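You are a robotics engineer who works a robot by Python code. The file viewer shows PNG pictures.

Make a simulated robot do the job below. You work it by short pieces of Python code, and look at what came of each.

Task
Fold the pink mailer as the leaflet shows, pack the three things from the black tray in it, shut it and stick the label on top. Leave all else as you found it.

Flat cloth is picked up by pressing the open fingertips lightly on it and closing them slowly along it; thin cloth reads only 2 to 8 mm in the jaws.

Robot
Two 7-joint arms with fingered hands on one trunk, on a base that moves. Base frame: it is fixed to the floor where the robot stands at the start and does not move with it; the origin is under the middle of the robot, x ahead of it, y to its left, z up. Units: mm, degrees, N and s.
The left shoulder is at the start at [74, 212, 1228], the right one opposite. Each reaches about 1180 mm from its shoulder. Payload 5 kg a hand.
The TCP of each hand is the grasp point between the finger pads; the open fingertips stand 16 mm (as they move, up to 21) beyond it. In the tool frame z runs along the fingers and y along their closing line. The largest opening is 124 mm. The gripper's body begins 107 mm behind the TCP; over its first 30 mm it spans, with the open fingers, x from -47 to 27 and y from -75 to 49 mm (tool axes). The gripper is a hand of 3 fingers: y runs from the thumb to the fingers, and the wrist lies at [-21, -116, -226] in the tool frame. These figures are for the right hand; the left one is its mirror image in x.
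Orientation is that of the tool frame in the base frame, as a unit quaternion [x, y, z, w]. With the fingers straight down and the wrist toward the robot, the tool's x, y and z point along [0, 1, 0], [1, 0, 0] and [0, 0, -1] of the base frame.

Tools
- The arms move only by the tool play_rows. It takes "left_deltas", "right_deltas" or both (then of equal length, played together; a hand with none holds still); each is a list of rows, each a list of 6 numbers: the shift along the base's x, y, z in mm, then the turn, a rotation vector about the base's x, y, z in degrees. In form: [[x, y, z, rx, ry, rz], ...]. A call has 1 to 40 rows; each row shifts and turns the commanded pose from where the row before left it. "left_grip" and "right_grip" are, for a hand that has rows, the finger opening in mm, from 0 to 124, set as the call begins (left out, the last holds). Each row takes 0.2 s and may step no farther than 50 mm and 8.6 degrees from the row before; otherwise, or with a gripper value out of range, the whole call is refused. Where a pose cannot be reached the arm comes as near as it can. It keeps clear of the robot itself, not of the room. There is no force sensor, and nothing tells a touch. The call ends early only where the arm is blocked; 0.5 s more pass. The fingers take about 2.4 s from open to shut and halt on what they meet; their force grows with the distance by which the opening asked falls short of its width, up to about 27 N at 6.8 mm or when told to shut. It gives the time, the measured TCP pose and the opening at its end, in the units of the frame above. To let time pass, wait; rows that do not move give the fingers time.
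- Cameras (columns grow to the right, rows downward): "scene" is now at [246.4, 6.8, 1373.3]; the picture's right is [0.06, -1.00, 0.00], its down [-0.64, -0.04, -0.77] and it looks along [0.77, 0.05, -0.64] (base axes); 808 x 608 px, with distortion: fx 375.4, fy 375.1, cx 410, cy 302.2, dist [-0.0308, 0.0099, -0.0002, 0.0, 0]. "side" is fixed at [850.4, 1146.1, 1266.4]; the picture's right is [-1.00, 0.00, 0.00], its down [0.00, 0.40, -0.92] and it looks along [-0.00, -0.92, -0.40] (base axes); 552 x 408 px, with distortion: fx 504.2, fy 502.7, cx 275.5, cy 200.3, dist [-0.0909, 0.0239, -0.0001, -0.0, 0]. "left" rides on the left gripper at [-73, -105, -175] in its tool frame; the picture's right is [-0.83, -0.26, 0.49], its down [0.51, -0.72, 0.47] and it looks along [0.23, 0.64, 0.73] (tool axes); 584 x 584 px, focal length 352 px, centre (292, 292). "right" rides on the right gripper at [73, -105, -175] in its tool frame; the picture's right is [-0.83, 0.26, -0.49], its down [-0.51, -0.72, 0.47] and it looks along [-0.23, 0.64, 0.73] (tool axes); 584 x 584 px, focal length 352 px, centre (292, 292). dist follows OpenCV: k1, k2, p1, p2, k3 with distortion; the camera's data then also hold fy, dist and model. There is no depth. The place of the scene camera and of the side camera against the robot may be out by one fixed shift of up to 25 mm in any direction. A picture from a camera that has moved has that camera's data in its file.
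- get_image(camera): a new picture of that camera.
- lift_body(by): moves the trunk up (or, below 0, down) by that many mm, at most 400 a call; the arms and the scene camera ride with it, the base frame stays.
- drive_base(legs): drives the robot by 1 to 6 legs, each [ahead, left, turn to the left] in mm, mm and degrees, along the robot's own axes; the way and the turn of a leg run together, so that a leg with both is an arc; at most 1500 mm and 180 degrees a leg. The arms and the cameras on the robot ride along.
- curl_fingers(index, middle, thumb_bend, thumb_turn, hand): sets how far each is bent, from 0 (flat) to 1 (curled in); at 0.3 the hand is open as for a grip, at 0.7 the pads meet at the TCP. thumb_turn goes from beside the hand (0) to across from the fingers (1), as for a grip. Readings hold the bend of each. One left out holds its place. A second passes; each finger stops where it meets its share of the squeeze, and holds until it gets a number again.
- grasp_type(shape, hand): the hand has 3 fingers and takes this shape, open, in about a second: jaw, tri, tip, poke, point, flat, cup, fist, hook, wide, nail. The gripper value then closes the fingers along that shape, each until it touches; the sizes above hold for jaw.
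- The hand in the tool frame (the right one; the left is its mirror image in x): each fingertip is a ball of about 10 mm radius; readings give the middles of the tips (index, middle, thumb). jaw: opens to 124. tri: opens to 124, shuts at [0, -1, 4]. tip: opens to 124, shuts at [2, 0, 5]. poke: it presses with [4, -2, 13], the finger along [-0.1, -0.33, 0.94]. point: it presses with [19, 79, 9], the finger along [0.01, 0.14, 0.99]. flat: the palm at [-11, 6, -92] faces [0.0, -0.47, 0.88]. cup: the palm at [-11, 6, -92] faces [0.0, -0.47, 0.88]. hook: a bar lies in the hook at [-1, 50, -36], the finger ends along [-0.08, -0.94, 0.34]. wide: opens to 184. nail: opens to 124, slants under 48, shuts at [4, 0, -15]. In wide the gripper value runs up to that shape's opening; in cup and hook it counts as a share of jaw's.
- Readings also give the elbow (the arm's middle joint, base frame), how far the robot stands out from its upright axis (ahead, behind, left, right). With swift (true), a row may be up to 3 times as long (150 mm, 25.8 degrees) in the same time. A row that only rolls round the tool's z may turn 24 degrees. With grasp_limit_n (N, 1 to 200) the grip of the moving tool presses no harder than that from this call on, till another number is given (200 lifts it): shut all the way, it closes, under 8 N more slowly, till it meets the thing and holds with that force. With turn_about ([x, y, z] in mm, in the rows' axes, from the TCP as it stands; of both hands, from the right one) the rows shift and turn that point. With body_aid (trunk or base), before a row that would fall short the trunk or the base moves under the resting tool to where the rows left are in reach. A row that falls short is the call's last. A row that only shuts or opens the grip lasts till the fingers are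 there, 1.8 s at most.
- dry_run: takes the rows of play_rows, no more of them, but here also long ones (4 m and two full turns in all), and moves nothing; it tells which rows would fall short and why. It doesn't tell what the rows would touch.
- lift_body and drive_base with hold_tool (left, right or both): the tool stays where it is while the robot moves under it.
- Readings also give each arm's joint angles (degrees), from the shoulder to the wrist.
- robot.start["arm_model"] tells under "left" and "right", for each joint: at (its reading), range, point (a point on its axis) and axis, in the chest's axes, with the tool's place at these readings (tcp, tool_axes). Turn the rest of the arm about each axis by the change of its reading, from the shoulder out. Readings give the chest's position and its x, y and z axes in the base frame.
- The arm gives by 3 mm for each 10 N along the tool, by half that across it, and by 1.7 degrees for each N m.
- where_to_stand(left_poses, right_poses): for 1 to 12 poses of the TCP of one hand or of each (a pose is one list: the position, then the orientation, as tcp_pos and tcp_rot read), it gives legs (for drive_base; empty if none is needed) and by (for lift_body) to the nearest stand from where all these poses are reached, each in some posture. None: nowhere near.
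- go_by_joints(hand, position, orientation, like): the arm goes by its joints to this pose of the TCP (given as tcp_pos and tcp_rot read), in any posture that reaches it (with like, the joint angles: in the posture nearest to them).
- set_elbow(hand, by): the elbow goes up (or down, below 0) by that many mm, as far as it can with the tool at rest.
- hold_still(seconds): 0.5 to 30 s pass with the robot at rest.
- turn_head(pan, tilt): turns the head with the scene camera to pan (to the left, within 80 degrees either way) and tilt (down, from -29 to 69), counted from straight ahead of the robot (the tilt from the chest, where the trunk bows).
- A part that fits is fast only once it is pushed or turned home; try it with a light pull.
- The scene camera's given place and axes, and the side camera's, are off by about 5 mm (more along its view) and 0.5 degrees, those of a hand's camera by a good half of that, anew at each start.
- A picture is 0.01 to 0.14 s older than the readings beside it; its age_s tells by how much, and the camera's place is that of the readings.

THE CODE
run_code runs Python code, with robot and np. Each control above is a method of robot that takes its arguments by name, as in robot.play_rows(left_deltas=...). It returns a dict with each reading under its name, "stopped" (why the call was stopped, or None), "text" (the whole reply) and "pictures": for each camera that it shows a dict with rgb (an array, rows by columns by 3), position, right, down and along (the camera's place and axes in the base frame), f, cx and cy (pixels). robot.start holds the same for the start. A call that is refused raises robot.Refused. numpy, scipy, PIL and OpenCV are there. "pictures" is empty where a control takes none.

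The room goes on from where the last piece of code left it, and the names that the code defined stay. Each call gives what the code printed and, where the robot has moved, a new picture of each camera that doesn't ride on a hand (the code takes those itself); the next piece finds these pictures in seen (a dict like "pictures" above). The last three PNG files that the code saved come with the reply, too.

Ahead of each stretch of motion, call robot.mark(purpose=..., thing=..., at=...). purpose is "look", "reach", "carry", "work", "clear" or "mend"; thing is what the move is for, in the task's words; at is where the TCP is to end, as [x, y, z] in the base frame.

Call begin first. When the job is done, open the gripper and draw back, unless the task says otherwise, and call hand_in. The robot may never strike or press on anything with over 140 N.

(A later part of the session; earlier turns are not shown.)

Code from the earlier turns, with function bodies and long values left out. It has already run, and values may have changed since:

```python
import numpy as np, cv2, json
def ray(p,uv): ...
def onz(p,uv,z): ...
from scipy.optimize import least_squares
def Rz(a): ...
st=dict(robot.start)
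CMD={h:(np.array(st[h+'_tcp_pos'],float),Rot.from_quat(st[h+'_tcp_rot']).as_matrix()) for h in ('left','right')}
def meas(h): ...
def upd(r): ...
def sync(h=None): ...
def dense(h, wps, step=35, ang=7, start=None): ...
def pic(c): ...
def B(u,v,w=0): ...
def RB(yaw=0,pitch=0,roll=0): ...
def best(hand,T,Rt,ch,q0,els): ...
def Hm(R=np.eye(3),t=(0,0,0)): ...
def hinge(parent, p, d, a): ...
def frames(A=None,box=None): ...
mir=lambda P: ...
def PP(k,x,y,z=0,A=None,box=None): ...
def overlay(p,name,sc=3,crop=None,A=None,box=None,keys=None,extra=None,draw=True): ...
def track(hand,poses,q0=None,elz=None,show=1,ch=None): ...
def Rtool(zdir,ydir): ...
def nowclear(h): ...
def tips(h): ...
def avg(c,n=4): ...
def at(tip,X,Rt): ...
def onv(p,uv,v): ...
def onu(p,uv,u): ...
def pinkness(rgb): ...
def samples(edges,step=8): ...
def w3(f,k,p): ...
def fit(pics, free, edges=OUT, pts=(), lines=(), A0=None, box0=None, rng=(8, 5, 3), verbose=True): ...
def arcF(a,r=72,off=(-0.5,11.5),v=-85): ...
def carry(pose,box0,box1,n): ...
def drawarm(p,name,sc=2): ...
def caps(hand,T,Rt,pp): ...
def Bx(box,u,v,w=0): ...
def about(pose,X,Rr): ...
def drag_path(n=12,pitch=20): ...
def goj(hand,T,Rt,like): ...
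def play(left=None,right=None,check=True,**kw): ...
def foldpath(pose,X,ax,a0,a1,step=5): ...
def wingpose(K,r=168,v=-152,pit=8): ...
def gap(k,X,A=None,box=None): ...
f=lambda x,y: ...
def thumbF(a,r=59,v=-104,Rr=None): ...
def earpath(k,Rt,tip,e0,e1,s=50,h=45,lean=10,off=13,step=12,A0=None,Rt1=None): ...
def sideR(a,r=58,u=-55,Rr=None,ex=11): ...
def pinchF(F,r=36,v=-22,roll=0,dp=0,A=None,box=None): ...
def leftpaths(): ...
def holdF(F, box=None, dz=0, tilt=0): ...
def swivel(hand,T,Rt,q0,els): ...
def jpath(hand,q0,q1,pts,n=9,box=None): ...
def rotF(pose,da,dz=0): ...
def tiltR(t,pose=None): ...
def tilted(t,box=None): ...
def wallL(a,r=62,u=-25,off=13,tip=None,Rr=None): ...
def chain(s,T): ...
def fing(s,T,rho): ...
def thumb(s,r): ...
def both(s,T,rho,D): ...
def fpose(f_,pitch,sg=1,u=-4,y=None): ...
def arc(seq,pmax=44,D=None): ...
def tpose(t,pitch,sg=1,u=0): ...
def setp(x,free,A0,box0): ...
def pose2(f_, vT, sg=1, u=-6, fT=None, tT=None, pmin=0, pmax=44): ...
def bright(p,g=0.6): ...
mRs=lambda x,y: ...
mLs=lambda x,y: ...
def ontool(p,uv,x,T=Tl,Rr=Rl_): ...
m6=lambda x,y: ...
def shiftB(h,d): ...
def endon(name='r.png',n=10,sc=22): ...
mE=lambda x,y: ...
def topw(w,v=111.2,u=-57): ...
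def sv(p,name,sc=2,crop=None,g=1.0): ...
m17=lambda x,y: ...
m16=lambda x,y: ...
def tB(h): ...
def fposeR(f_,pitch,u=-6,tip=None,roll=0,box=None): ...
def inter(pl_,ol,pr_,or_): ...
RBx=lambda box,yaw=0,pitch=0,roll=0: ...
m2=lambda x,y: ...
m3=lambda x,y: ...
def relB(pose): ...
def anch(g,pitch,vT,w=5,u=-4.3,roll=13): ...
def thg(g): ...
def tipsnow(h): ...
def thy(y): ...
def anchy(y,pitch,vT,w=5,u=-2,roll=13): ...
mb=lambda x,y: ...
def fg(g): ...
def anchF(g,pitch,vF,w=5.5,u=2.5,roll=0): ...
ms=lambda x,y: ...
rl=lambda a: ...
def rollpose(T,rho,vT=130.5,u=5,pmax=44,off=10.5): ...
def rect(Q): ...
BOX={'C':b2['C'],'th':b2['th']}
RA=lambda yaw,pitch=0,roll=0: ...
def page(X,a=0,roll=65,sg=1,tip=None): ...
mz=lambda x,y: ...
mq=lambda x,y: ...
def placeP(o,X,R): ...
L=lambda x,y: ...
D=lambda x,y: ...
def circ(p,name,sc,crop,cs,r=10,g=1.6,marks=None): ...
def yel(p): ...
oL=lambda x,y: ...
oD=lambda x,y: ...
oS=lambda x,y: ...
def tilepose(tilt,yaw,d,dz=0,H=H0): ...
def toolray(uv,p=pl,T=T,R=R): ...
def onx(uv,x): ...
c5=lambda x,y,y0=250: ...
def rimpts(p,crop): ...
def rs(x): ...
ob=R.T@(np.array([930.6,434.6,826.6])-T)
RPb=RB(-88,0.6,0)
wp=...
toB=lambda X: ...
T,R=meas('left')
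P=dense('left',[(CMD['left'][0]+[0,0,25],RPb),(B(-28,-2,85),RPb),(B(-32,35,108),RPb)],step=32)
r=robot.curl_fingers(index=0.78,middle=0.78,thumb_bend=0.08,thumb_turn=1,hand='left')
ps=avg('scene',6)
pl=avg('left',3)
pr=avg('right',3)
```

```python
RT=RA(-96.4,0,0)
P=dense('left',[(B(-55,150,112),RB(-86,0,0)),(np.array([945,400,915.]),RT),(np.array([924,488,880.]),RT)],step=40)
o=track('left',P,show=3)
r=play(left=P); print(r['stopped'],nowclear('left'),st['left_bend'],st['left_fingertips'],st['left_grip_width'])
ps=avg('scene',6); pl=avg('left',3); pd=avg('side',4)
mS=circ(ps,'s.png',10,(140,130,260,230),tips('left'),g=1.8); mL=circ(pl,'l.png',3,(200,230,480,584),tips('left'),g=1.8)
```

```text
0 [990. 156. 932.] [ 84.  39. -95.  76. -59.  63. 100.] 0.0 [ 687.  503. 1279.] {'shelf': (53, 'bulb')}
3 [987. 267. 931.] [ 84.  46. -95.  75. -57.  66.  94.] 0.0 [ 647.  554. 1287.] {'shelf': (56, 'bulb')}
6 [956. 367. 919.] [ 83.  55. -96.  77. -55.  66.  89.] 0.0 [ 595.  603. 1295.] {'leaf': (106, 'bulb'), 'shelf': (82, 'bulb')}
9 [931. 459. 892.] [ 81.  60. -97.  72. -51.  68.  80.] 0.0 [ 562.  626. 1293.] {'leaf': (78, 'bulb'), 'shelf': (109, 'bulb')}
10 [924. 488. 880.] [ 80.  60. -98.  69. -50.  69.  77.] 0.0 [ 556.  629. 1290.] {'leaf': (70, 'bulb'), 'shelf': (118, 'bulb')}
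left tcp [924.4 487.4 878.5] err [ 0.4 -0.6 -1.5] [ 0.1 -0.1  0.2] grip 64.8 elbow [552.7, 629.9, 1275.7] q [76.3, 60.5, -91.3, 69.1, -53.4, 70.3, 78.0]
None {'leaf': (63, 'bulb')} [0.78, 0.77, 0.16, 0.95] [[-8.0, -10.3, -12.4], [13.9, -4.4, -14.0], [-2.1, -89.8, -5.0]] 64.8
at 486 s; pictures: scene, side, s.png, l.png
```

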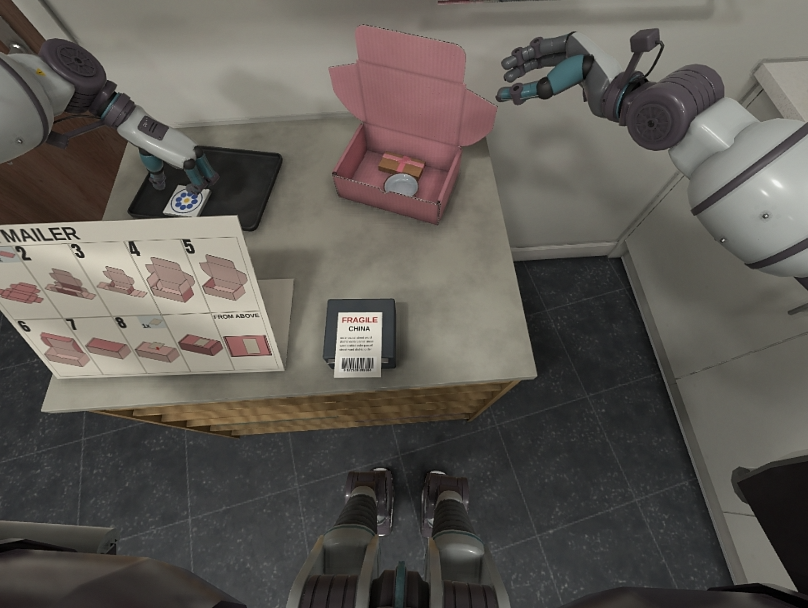

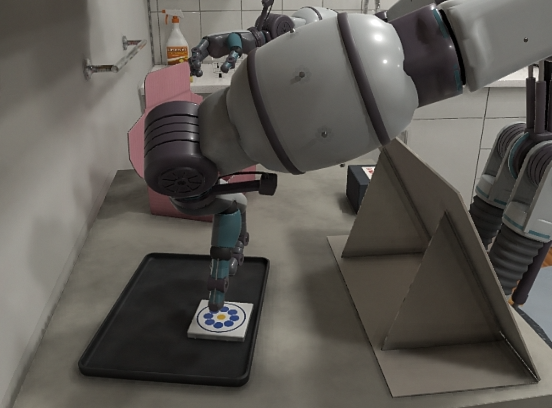

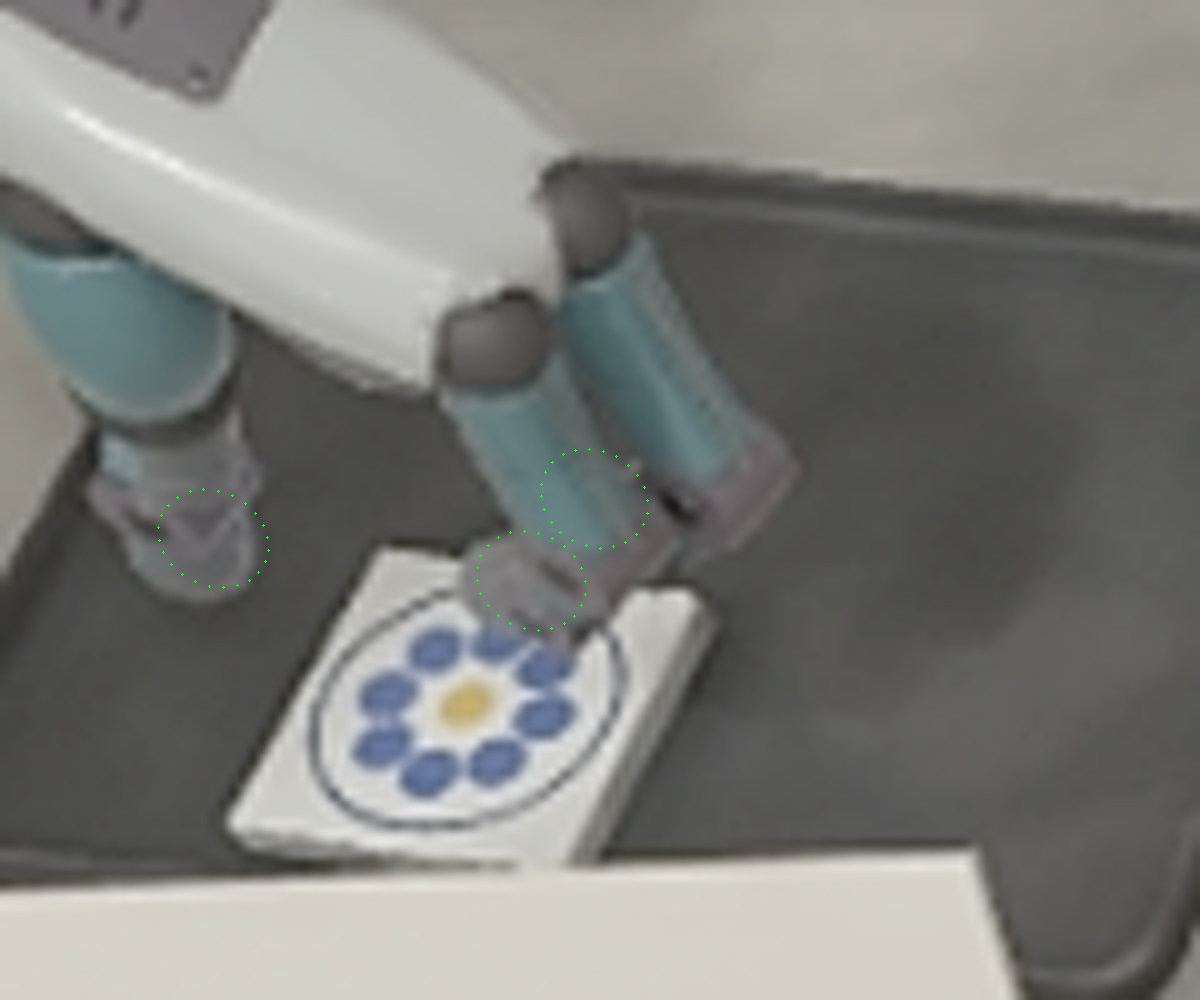

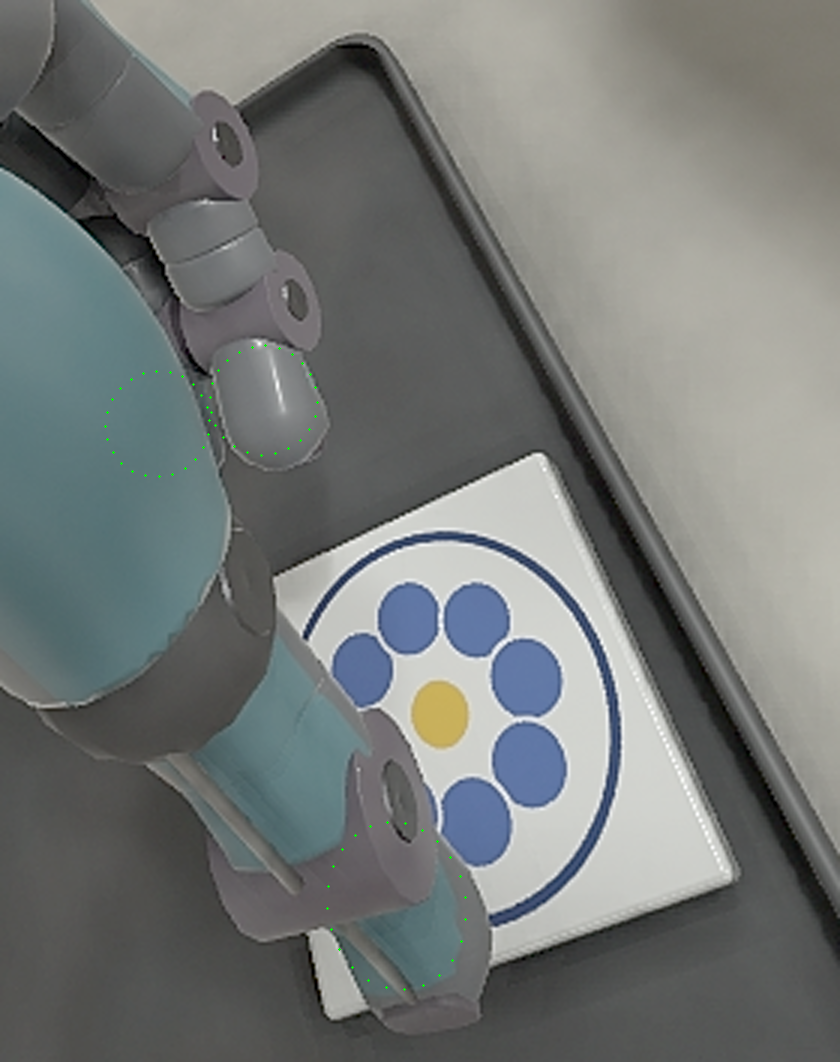

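```python
r=robot.get_image(camera='left'); print({k:r[k] for k in r if k.startswith('left') or k=='time_s'})
T,R=meas('left')
def onx(uv,x,p=None):
    p=p or pl; o,v=ray(p,np.array(uv)); o,v=R.T@(o-T),R.T@v; return (o+v*(x-o[0])/v[0]).round(1)
for x in (-18,-19,-20): print(x,'PIP',onx(mL(226,142),x-1),'DIP',onx(mL(293,300),x),'tip',onx(mL(275,413),x+10))
for x in (-13,-14.5): print('thumb IP',onx(mL(399,800),x),'tip',onx(mL(420,935),x+12))
print([onz(pl,mL(*q)+[.6,.4],835).round(1) for q in [(440,714),(541,453),(737,872),(328,1018)]])
```

```text
{}
-18 PIP [-19.   47.1 -17.3] DIP [-18.    9.9  -6.7] tip [ -8.  -11.9  -8.8]
-19 PIP [-20.   44.3 -20.1] DIP [-19.    7.9  -9.6] tip [ -9.  -13.3 -11.3]
-20 PIP [-21.   41.5 -22.9] DIP [-20.    5.8 -12.5] tip [-10.  -14.8 -13.7]
thumb IP [-13.  -80.5 -19.2] tip [ -1.  -93.8   2.9]
thumb IP [-14.5 -81.2 -23. ] tip [ -2.5 -94.1  -0.7]
[array([929. , 546.2, 835. ]), array([884.7, 513.1, 835. ]), array([893.9, 590.1, 835. ]), array([972.7, 580. , 835. ])]
at 486 s; pictures: none, as the robot has not moved
```

```python
r=robot.grasp_type(shape='hook',hand='left'); upd(r); print(st['left_bend'],st['left_fingertips'],st['left_grip_width'],st['left_shape'],st['time_s'])
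pl=avg('left',3); mL=circ(pl,'l.png',2,(100,100,584,584),tips('left'),g=1.8)
```

```text
[0.57, 0.48, 0.76, 0.17] [[-12.4, 44.5, -18.1], [15.4, 50.6, -9.5], [-61.5, 59.1, -50.8]] 40.1 hook 487.5
at 488 s; pictures: scene, side, l.png
```

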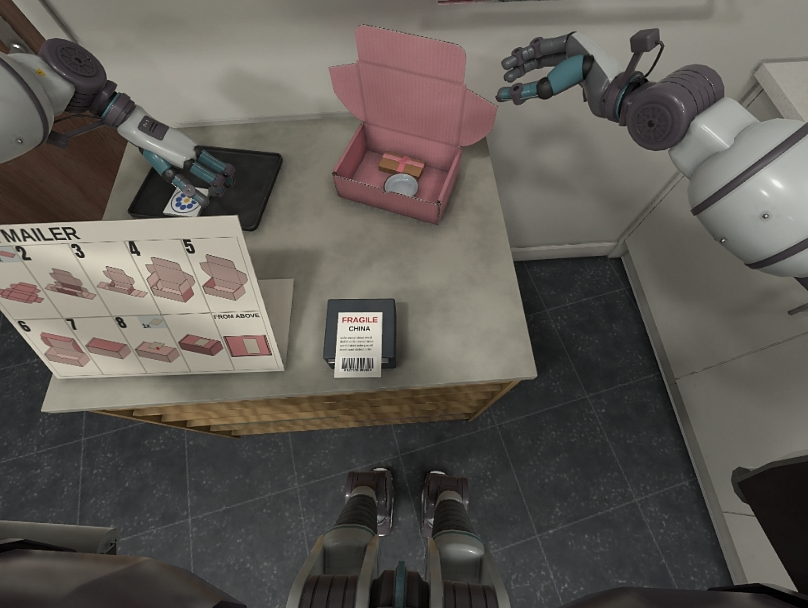

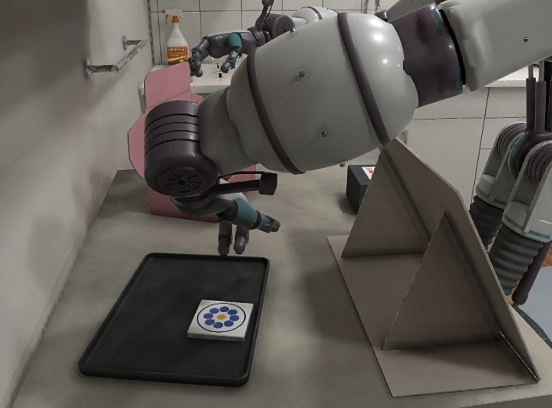

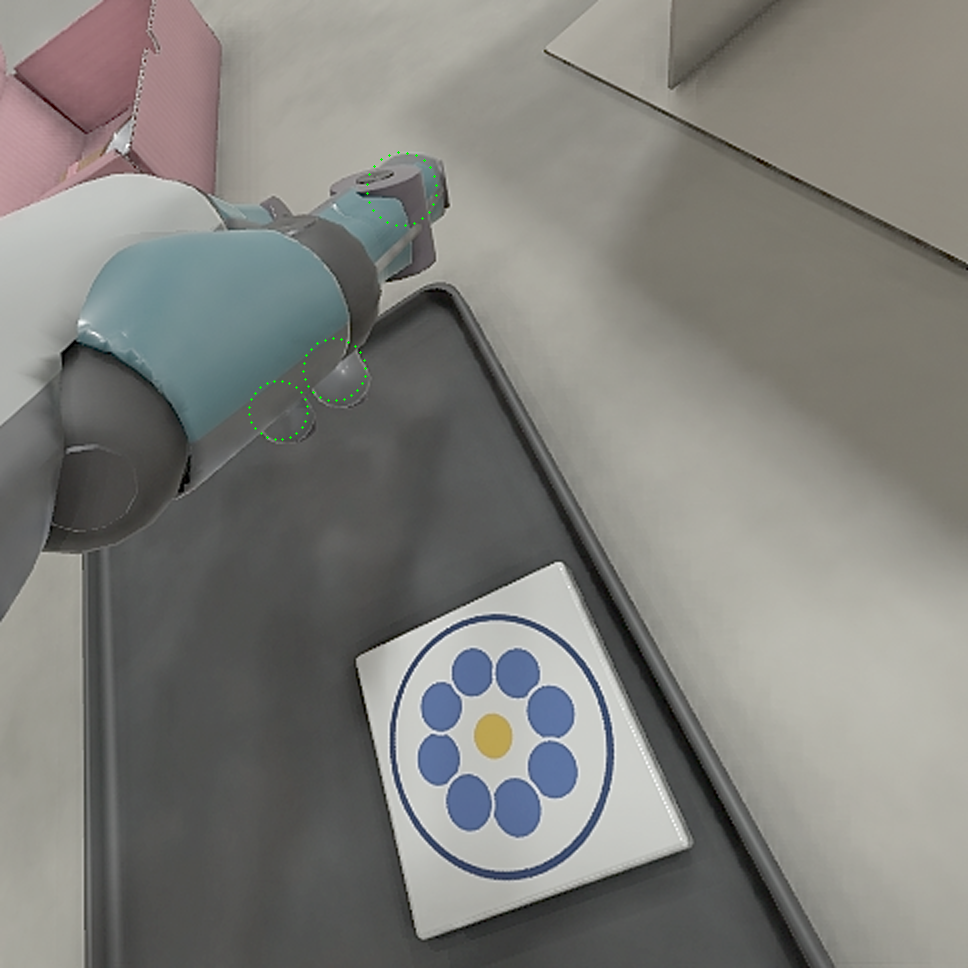

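```python
r=robot.curl_fingers(thumb_bend=0.37,thumb_turn=1,hand='left'); upd(r); print(st['left_bend'],st['left_fingertips'],st['left_grip_width'],st['left_shape'],st['time_s'])
```

```text
[0.59, 0.52, 0.8, 0.14] [[-12.5, 41.9, -20.0], [14.7, 47.6, -11.7], [-75.7, 47.0, -48.4]] 54.9 fingers 488.8
at 489 s; pictures: scene, side
```

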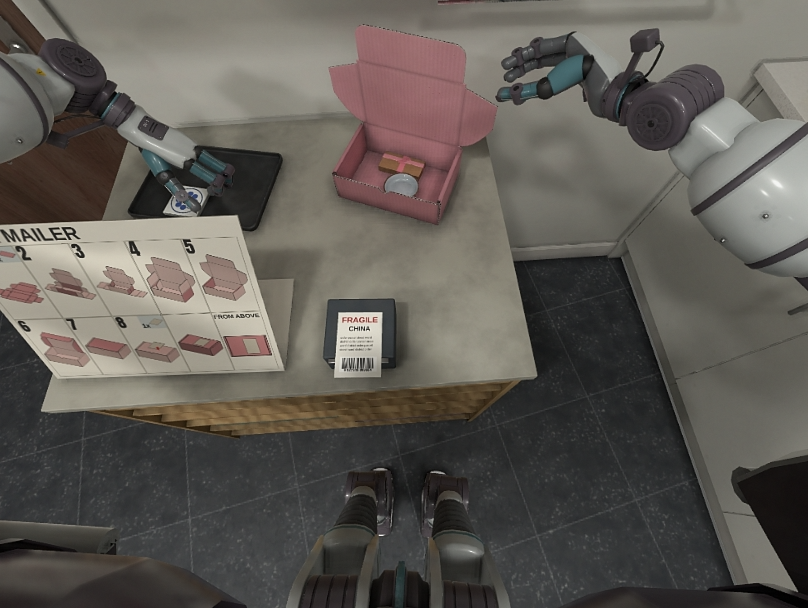

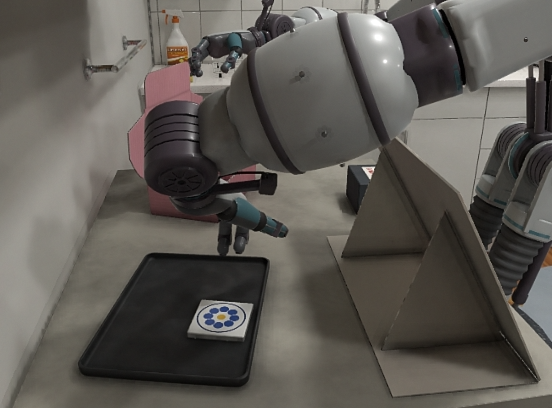

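```python
def hookR(I,M,Th,yaw,mcl=1.5,tcl=1.1):
    I,M,Th=map(np.array,(I,M,Th))
    def res(x):
        R=RA(yaw+x[0],x[1],x[2]); a=R@(Th-I); b=R@(M-I); n=Rz(yaw)@[-1,0,0]
        return [a[2]-tcl,b[2]-mcl,np.cross(n,a)[2]]
    x=least_squares(res,[0,0,0]).x; R=RA(yaw+x[0],x[1],x[2]); print('d',x.round(1),'M-I',(Rz(-yaw)@R@(M-I)).round(1),'Th-I',(Rz(-yaw)@R@(Th-I)).round(1)); return R
I_,M_,_=map(np.array,st['left_fingertips'])
for yw in (-96.7,-118):
  Rh=hookR(I_,M_,[0,-53,3.5],yw)
  cT2=np.array([929,546.2,0]); XI=cT2+Rz(yw)@[53,-8,836.5]
  p=at(I_,XI,Rh); P=dense('left',[(p[0]+[0,0,25],Rh),p]); o=track('left',P,show=100)
```

```text
d [ 12.  -10.8  22.2] M-I [ 0.1 29.   1.5] Th-I [-98.6  -0.    1.1]
0 [925. 501. 874.] [ 76.  64. -92.  74. -56.  63.  78.] 0.0 [ 528.  644. 1282.] {'leaf': (50, 'bulb')}
4 [930. 540. 831.] [ 72.  70. -94.  83. -64.  37.  79.] 0.0 [ 479.  668. 1286.] {'leaf': (0, 'bulb')}
d [ 12.  -10.8  22.2] M-I [ 0.1 29.   1.5] Th-I [-98.6   0.    1.1]
0 [925. 501. 874.] [ 76.  63. -91.  72. -55.  67.  73.] 0.0 [ 535.  640. 1279.] {'leaf': (53, 'bulb')}
4 [928. 540. 831.] [ 71.  67. -91.  76. -56.  52.  53.] 0.0 [ 496.  659. 1275.] {'leaf': (7, 'bulb')}
at 489 s; pictures: none, as the robot has not moved
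```

```python
def hookM(M,Th,yaw,roll=-6,tcl=1.1):
    M,Th=map(np.array,(M,Th))
    def res(x):
        R=RA(yaw+x[0],x[1],roll); a=R@(Th-M); n=Rz(yaw)@[-1,0,0]
        return [a[2]-tcl,np.cross(n,a)[2]]
    x=least_squares(res,[0,0]).x; R=RA(yaw+x[0],x[1],roll); print('d',x.round(1),'I-M',(Rz(-yaw)@R@(I_-M)).round(1),'Th-M',(Rz(-yaw)@R@(Th-M)).round(1)); return R
for yw in (-96.7,-118):
  Rh=hookM(M_,[0,-50,3.5],yw)
  XM=cT2+Rz(yw)@[53,0,836.0]
  p=at(M_,XM,Rh); P=dense('left',[(p[0]+[0,0,25],Rh),p]); 
  pl_=about(p,XM+Rz(yw)@[-98,0,0],Rz(yw)@[0,-1,0],15) if False else None
  o=track('left',P,show=100)
```

```text
d [-9.3 -8.6] I-M [ -8.2 -25.2  11.8] Th-M [-99.9  -0.    1.1]
0 [923. 516. 869.] [ 77.  58. -93.  65. -58.  75.  76.] 0.0 [ 566.  620. 1274.] {'leaf': (73, 'bulb'), 'shelf': (115, 'bulb')}
2 [921. 545. 833.] [ 77.  55. -95.  58. -61.  78.  71.] 0.0 [ 587.  601. 1261.] {'leaf': (74, 'fore')}
d [-9.3 -8.6] I-M [ -8.2 -25.2  11.8] Th-M [-99.9  -0.    1.1]
0 [923. 500. 876.] [ 77.  59. -92.  67. -56.  75.  74.] 0.0 [ 562.  622. 1274.] {'leaf': (72, 'bulb'), 'shelf': (115, 'bulb')}
5 [921. 548. 833.] [ 78.  52. -97.  57. -67.  85.  55.] 0.0 [ 606.  585. 1259.] {'leaf': (80, 'fore'), 'shelf': (116, 'bulb')}
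at 489 s; pictures: none, as the robot has not moved
```

```python
yw=-96.8; Rh=hookM(M_,[0,-50,3.5],yw); XM=cT2+Rz(yw)@[54,0,836.0]; p=at(M_,XM,Rh)
P=dense('left',[(p[0]+[0,0,28],Rh)],step=7,ang=2); print(len(P))
r=play(left=P,grasp_limit_n=200); print(st['left_bend'],st['left_fingertips'],st['left_grip_width'],st['time_s'])
```

```text
d [-9.3 -8.6] I-M [ -8.2 -25.2  11.8] Th-M [-99.9   0.    1.1]
9
left tcp [919.5 544.8 861.8] err [-1.4  1.2  0.7] [-0.1  0.  -0.1] grip 121.5 elbow [583.8, 614.5, 1280.3] q [79.7, 56.5, -96.8, 61.6, -60.9, 78.4, 72.7]
[0.59, 0.52, 0.35, 0.22] [[-12.5, 41.9, -20.0], [14.7, 47.6, -11.7], [-110.9, -47.9, -47.1]] 121.5 491.1
at 491 s; pictures: scene, side
```

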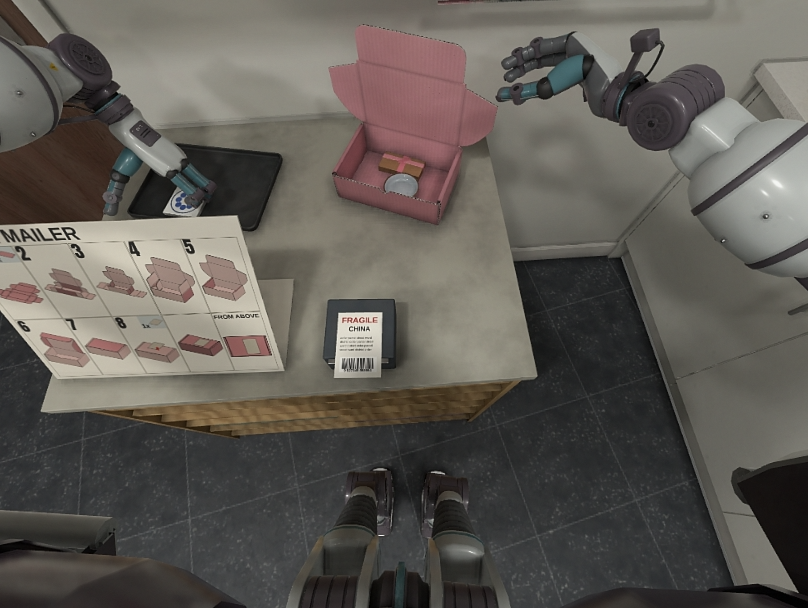

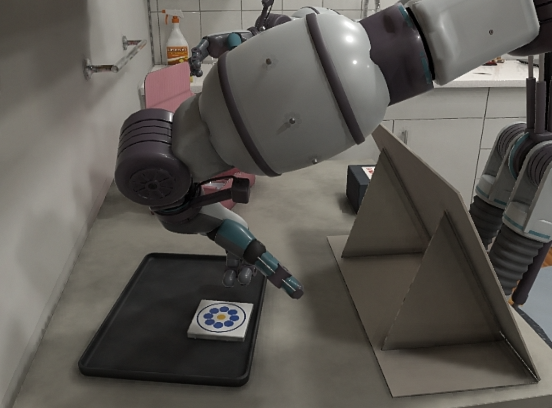

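```python
r=robot.hold_still(seconds=2.0); upd(r); print(st['left_bend'],st['left_fingertips'],st['left_grip_width'],st['time_s'])
```

```text
[0.59, 0.52, 0.37, 0.54] [[-12.5, 41.9, -20.0], [14.7, 47.6, -11.7], [-80.2, -60.0, -18.1]] 108.0 493.1
at 493 s; pictures: scene, side
```

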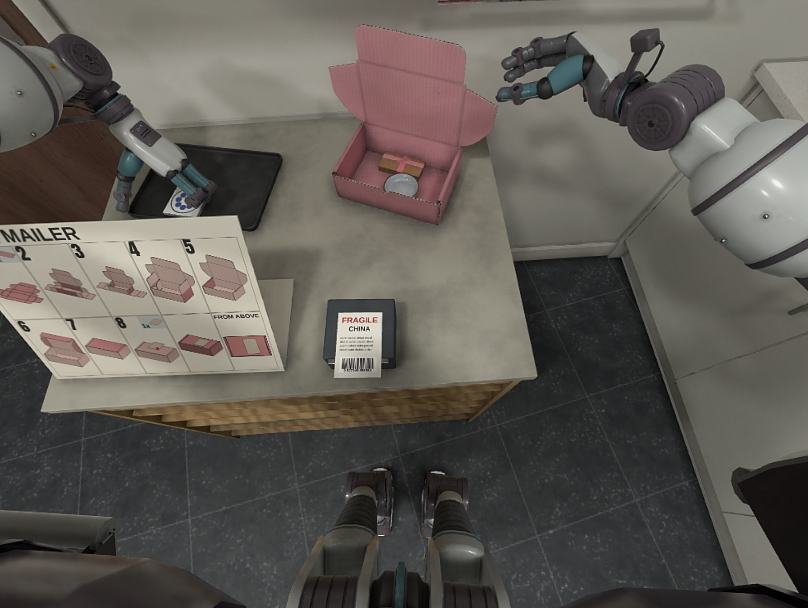

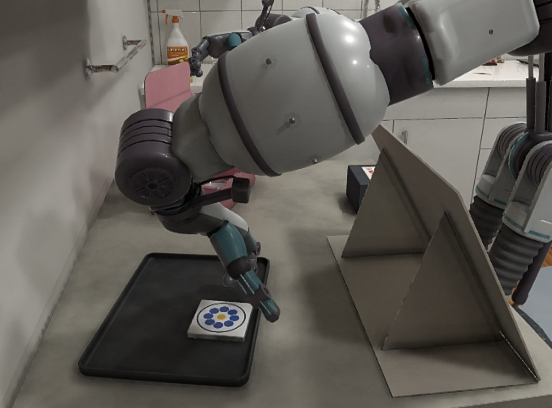

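```python
r=robot.hold_still(seconds=3.0); upd(r); print(st['left_bend'],st['left_fingertips'],st['left_grip_width'],st['time_s'])
pl=avg('left',3); mL=circ(pl,'l.png',4,(200,230,440,520),tips('left'),g=1.8); print(tips('left'))
ps=avg('scene',6); mS=circ(ps,'s.png',10,(130,140,250,230),tips('left'),g=1.8)
```

```text
[0.59, 0.52, 0.37, 0.98] [[-12.5, 41.9, -20.0], [14.7, 47.6, -11.7], [0.2, -61.7, 4.1]] 92.7 496.1
[[897.  504.7 876.5]
 [921.  493.5 864.7]
 [936.4 603.8 866.9]]
at 496 s; pictures: scene, side, l.png, s.png
```

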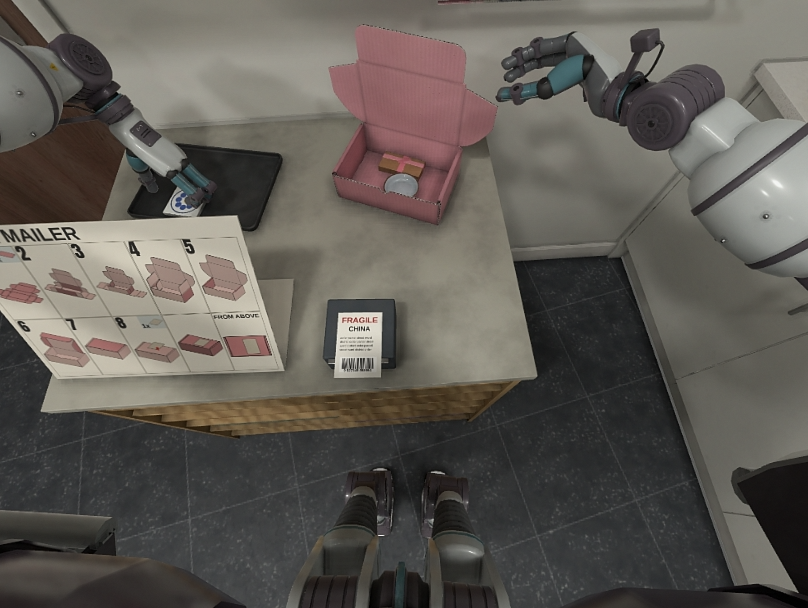

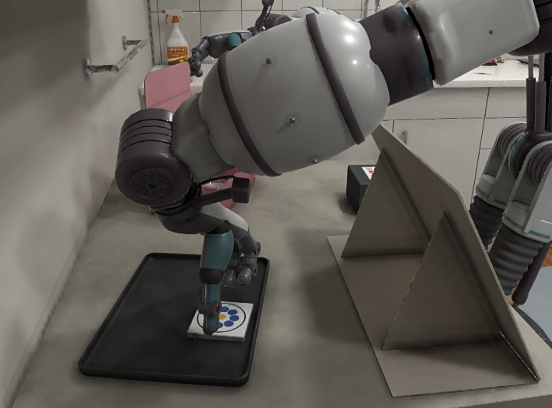

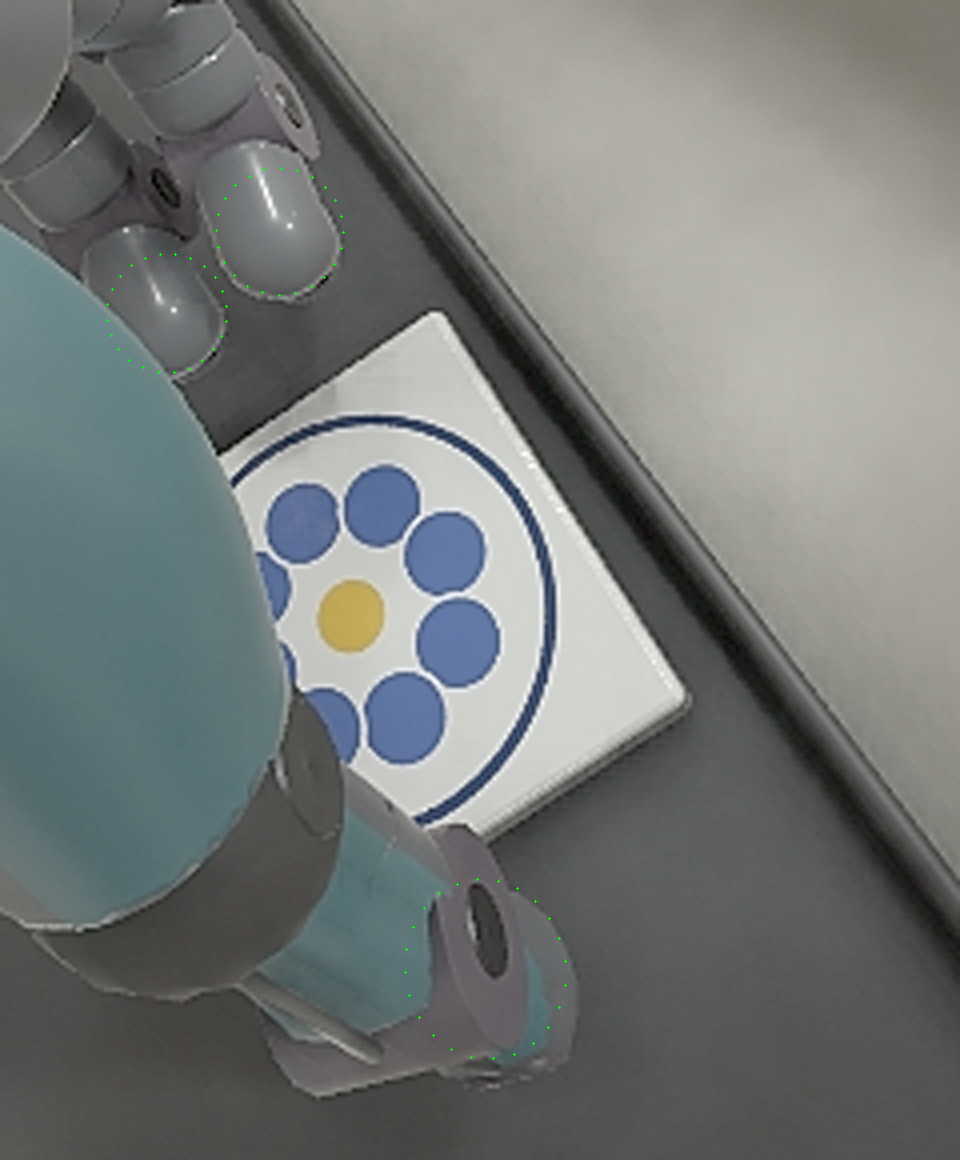

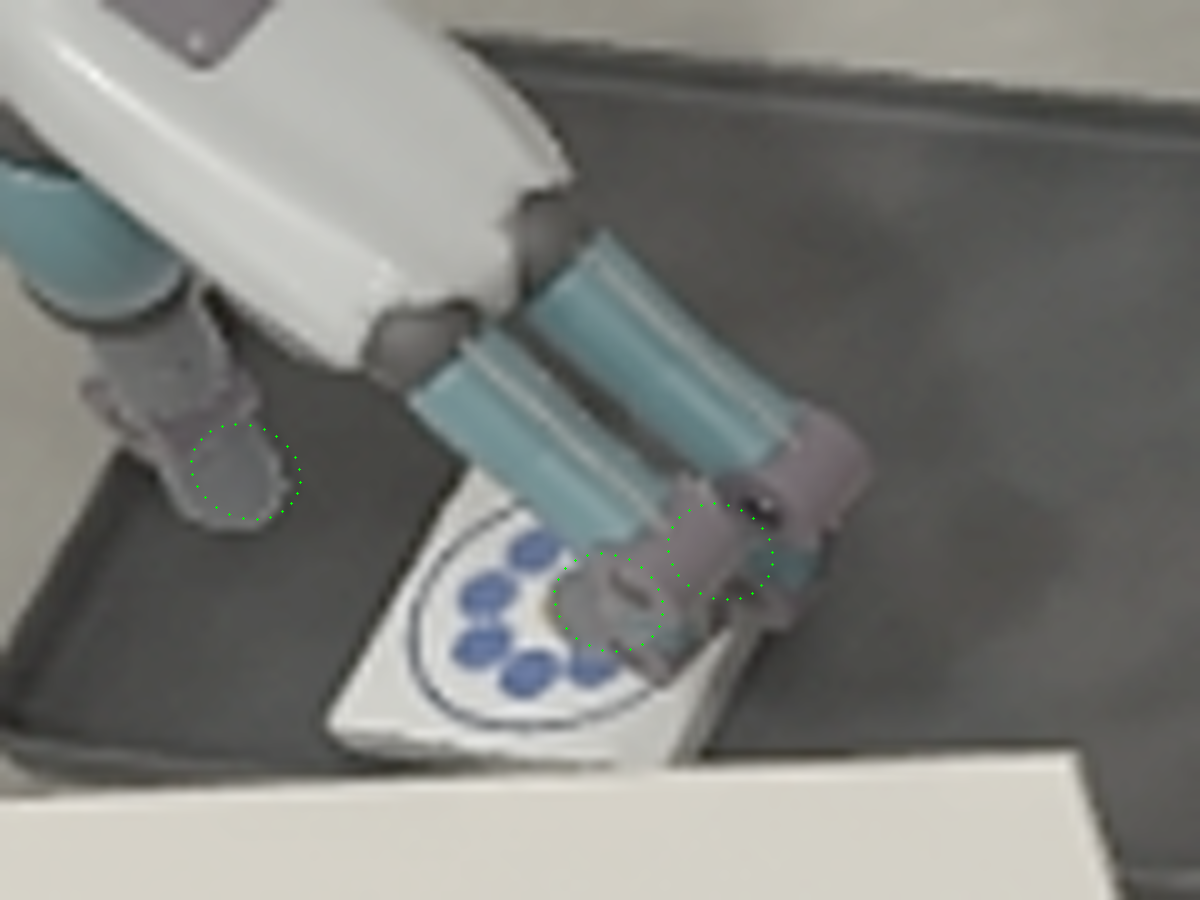

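```python
T,R=meas('left')
for x in (5.5,4.5): print('mid DIP',onx(mL(166,187),x),'tip',onx(mL(166,317),x+9.7))
print('idx DIP',onx(mL(290,105),-22),'tip',onx(mL(278,236),-12.5))
print([onz(pl,mL(*q)+[.6,.4],835).round(1) for q in [(351,616),(438,311),(688,697)]])
Rh=hookM(M_,[0,-50,3.8],yw,tcl=3.0); XM=cT2+Rz(yw)@[53,0.5,836.0]; p=at(M_,XM+[1,-1,0],Rh); pH=p
P=dense('left',[(p[0]+[0,0,6],Rh),(p[0]+[0,0,0],Rh,3)],step=11)
r=play(left=P,grasp_limit_n=8); print(tips('left'))
pl=avg('left',3); mL=circ(pl,'l.png',4,(200,230,440,520),tips('left'),g=1.8)
```

```text
mid DIP [  5.5  66.1 -18.9] tip [ 15.2  47.2 -11.4]
mid DIP [  4.5  63.9 -20.9] tip [ 14.2  45.4 -13.2]
idx DIP [-22.   62.1 -22.9] tip [-12.5  40.  -21.3]
[array([930.6, 544.6, 835. ]), array([886. , 511.7, 835. ]), array([896.3, 589.5, 835. ])]
d [-9.4 -9.8] I-M [ -7.9 -25.2  11.9] Th-M [-99.9   0.    3. ]
left tcp [922.  545.  833.9] err [-0.5  1.4 -0.3] [ 0.1 -0.1 -0.1] grip 92.7 elbow [584.9, 605.9, 1263.2] q [77.9, 55.0, -97.1, 59.9, -61.9, 76.2, 72.0]
[[899.5 504.8 847.5]
 [923.6 493.9 835.6]
 [939.  604.1 840.5]]
at 497 s; pictures: scene, side, l.png
```

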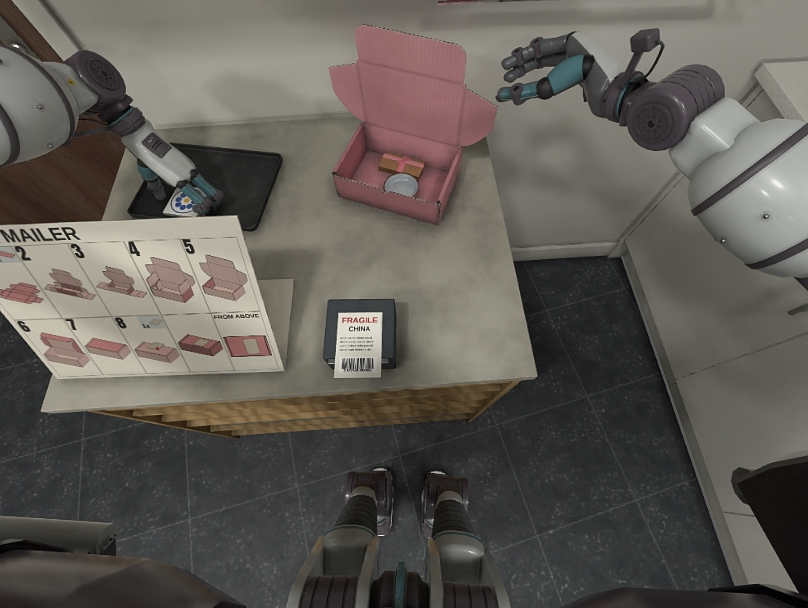

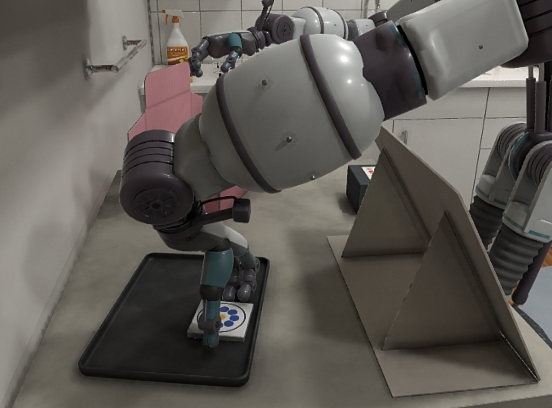

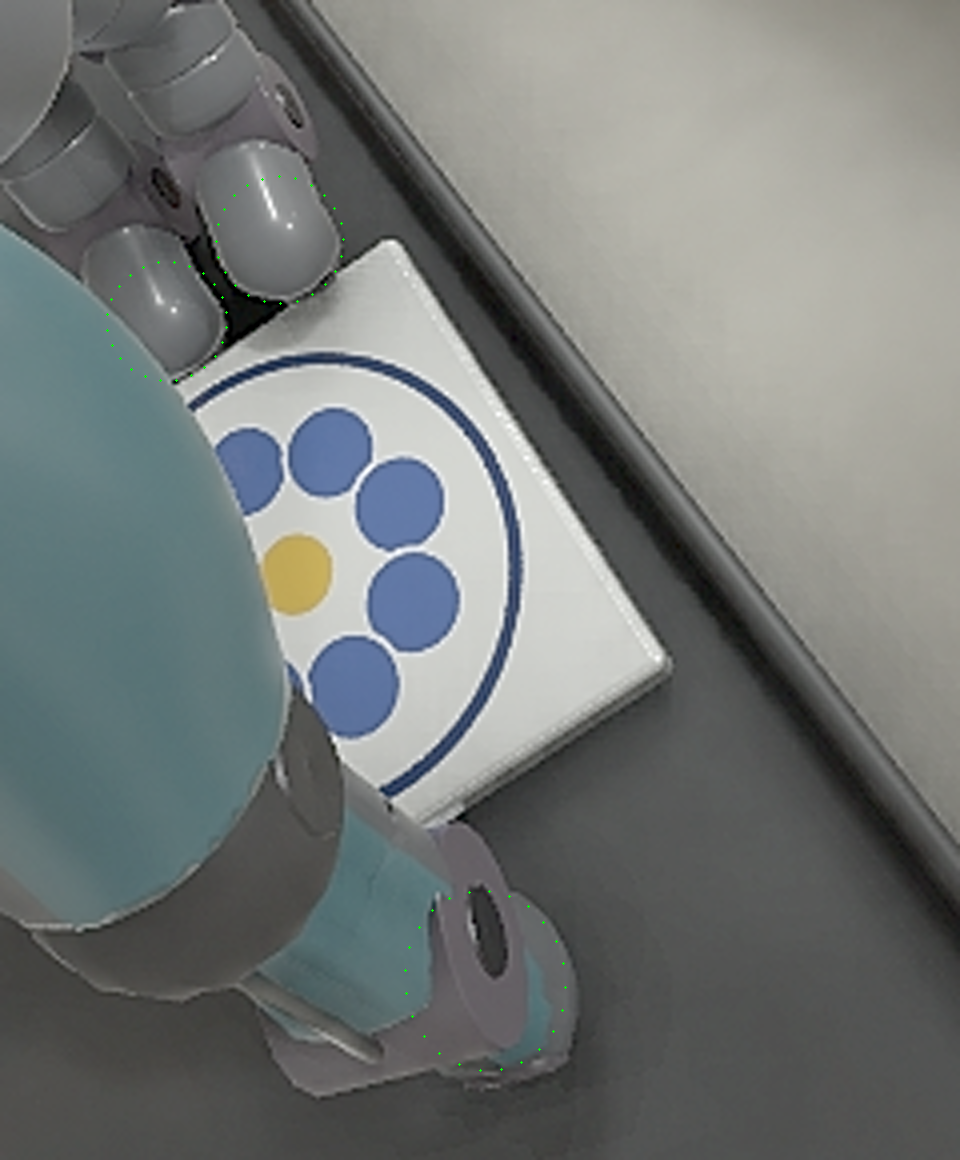

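```python
r=play(left=[(pH[0]+[0,0,-1.5],Rh),(pH[0]+[0,0,-3],Rh)]); print(tips('left'),st['left_fingertips'])
pl=avg('left',3); mL=circ(pl,'l.png',4,(200,230,440,520),tips('left'),g=1.8)
```

```text
left tcp [921.6 545.4 832.2] err [-0.9  1.8  1. ] [-0.2 -0.2 -0.1] grip 92.7 elbow [588.2, 601.2, 1264.5] q [77.6, 54.8, -97.0, 59.4, -61.7, 76.2, 71.6]
[[899.1 505.2 846. ]
 [923.2 494.5 835.2]
 [938.6 604.5 838.6]] [[-12.5, 41.9, -20.0], [14.5, 47.2, -12.7], [0.2, -61.7, 4.1]]
at 498 s; pictures: scene, side, l.png
```

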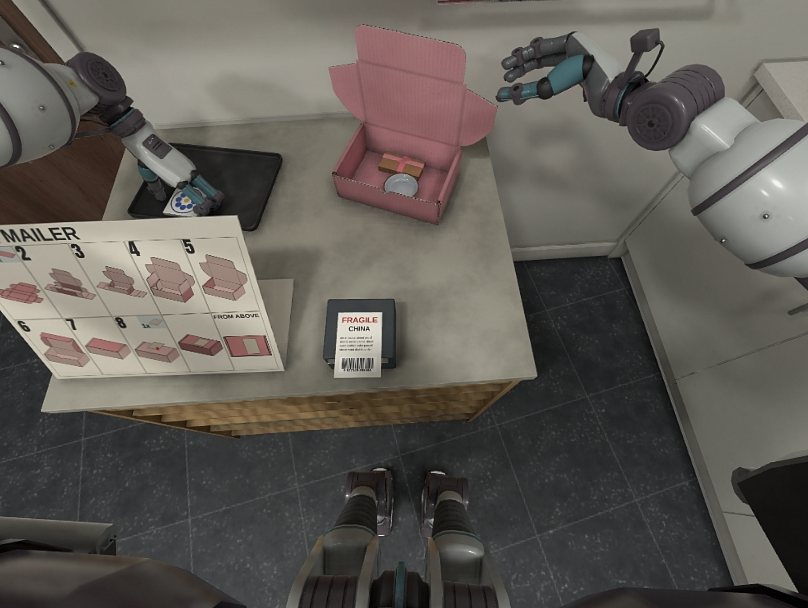

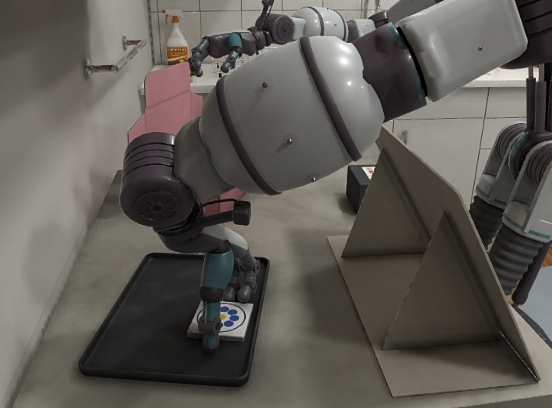

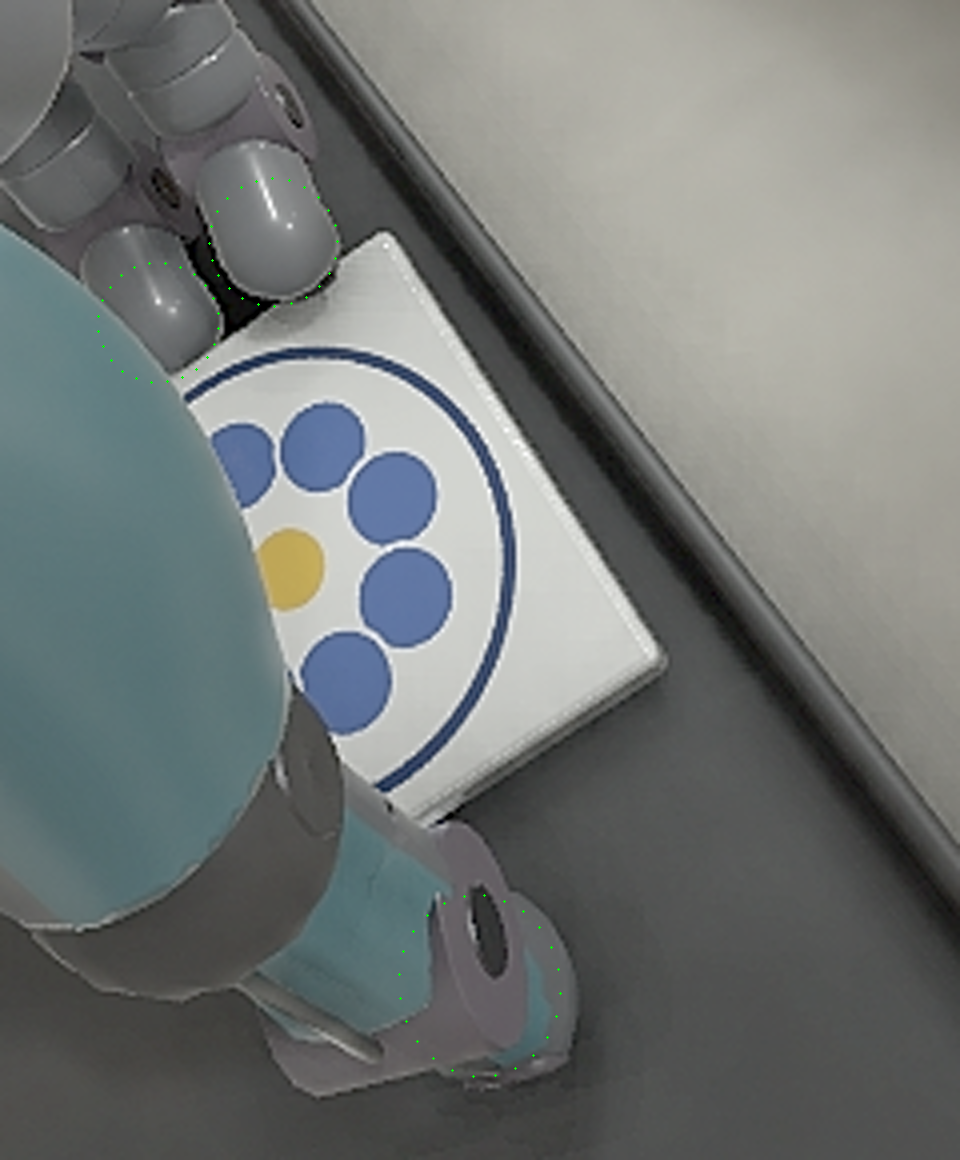

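```python
r=robot.curl_fingers(thumb_bend=0.5,hand='left'); upd(r); print(st['left_bend'],st['left_fingertips'],st['left_grip_width'],st['time_s']); print(meas('left')[0]-CMD['left'][0],tips('left'))
plh=avg('left',3); mL=circ(plh,'l.png',4,(200,230,440,520),tips('left'),g=1.8)
```

```text
[0.59, 0.52, 0.45, 1.0] [[-12.5, 41.9, -20.0], [14.5, 47.2, -12.7], [1.0, -48.9, 3.5]] 80.2 499.0
[-1.   1.8  0.9] [[899.1 505.2 845.9]
 [923.2 494.5 835.1]
 [935.6 592.1 836.8]]
at 499 s; pictures: scene, side, l.png
```

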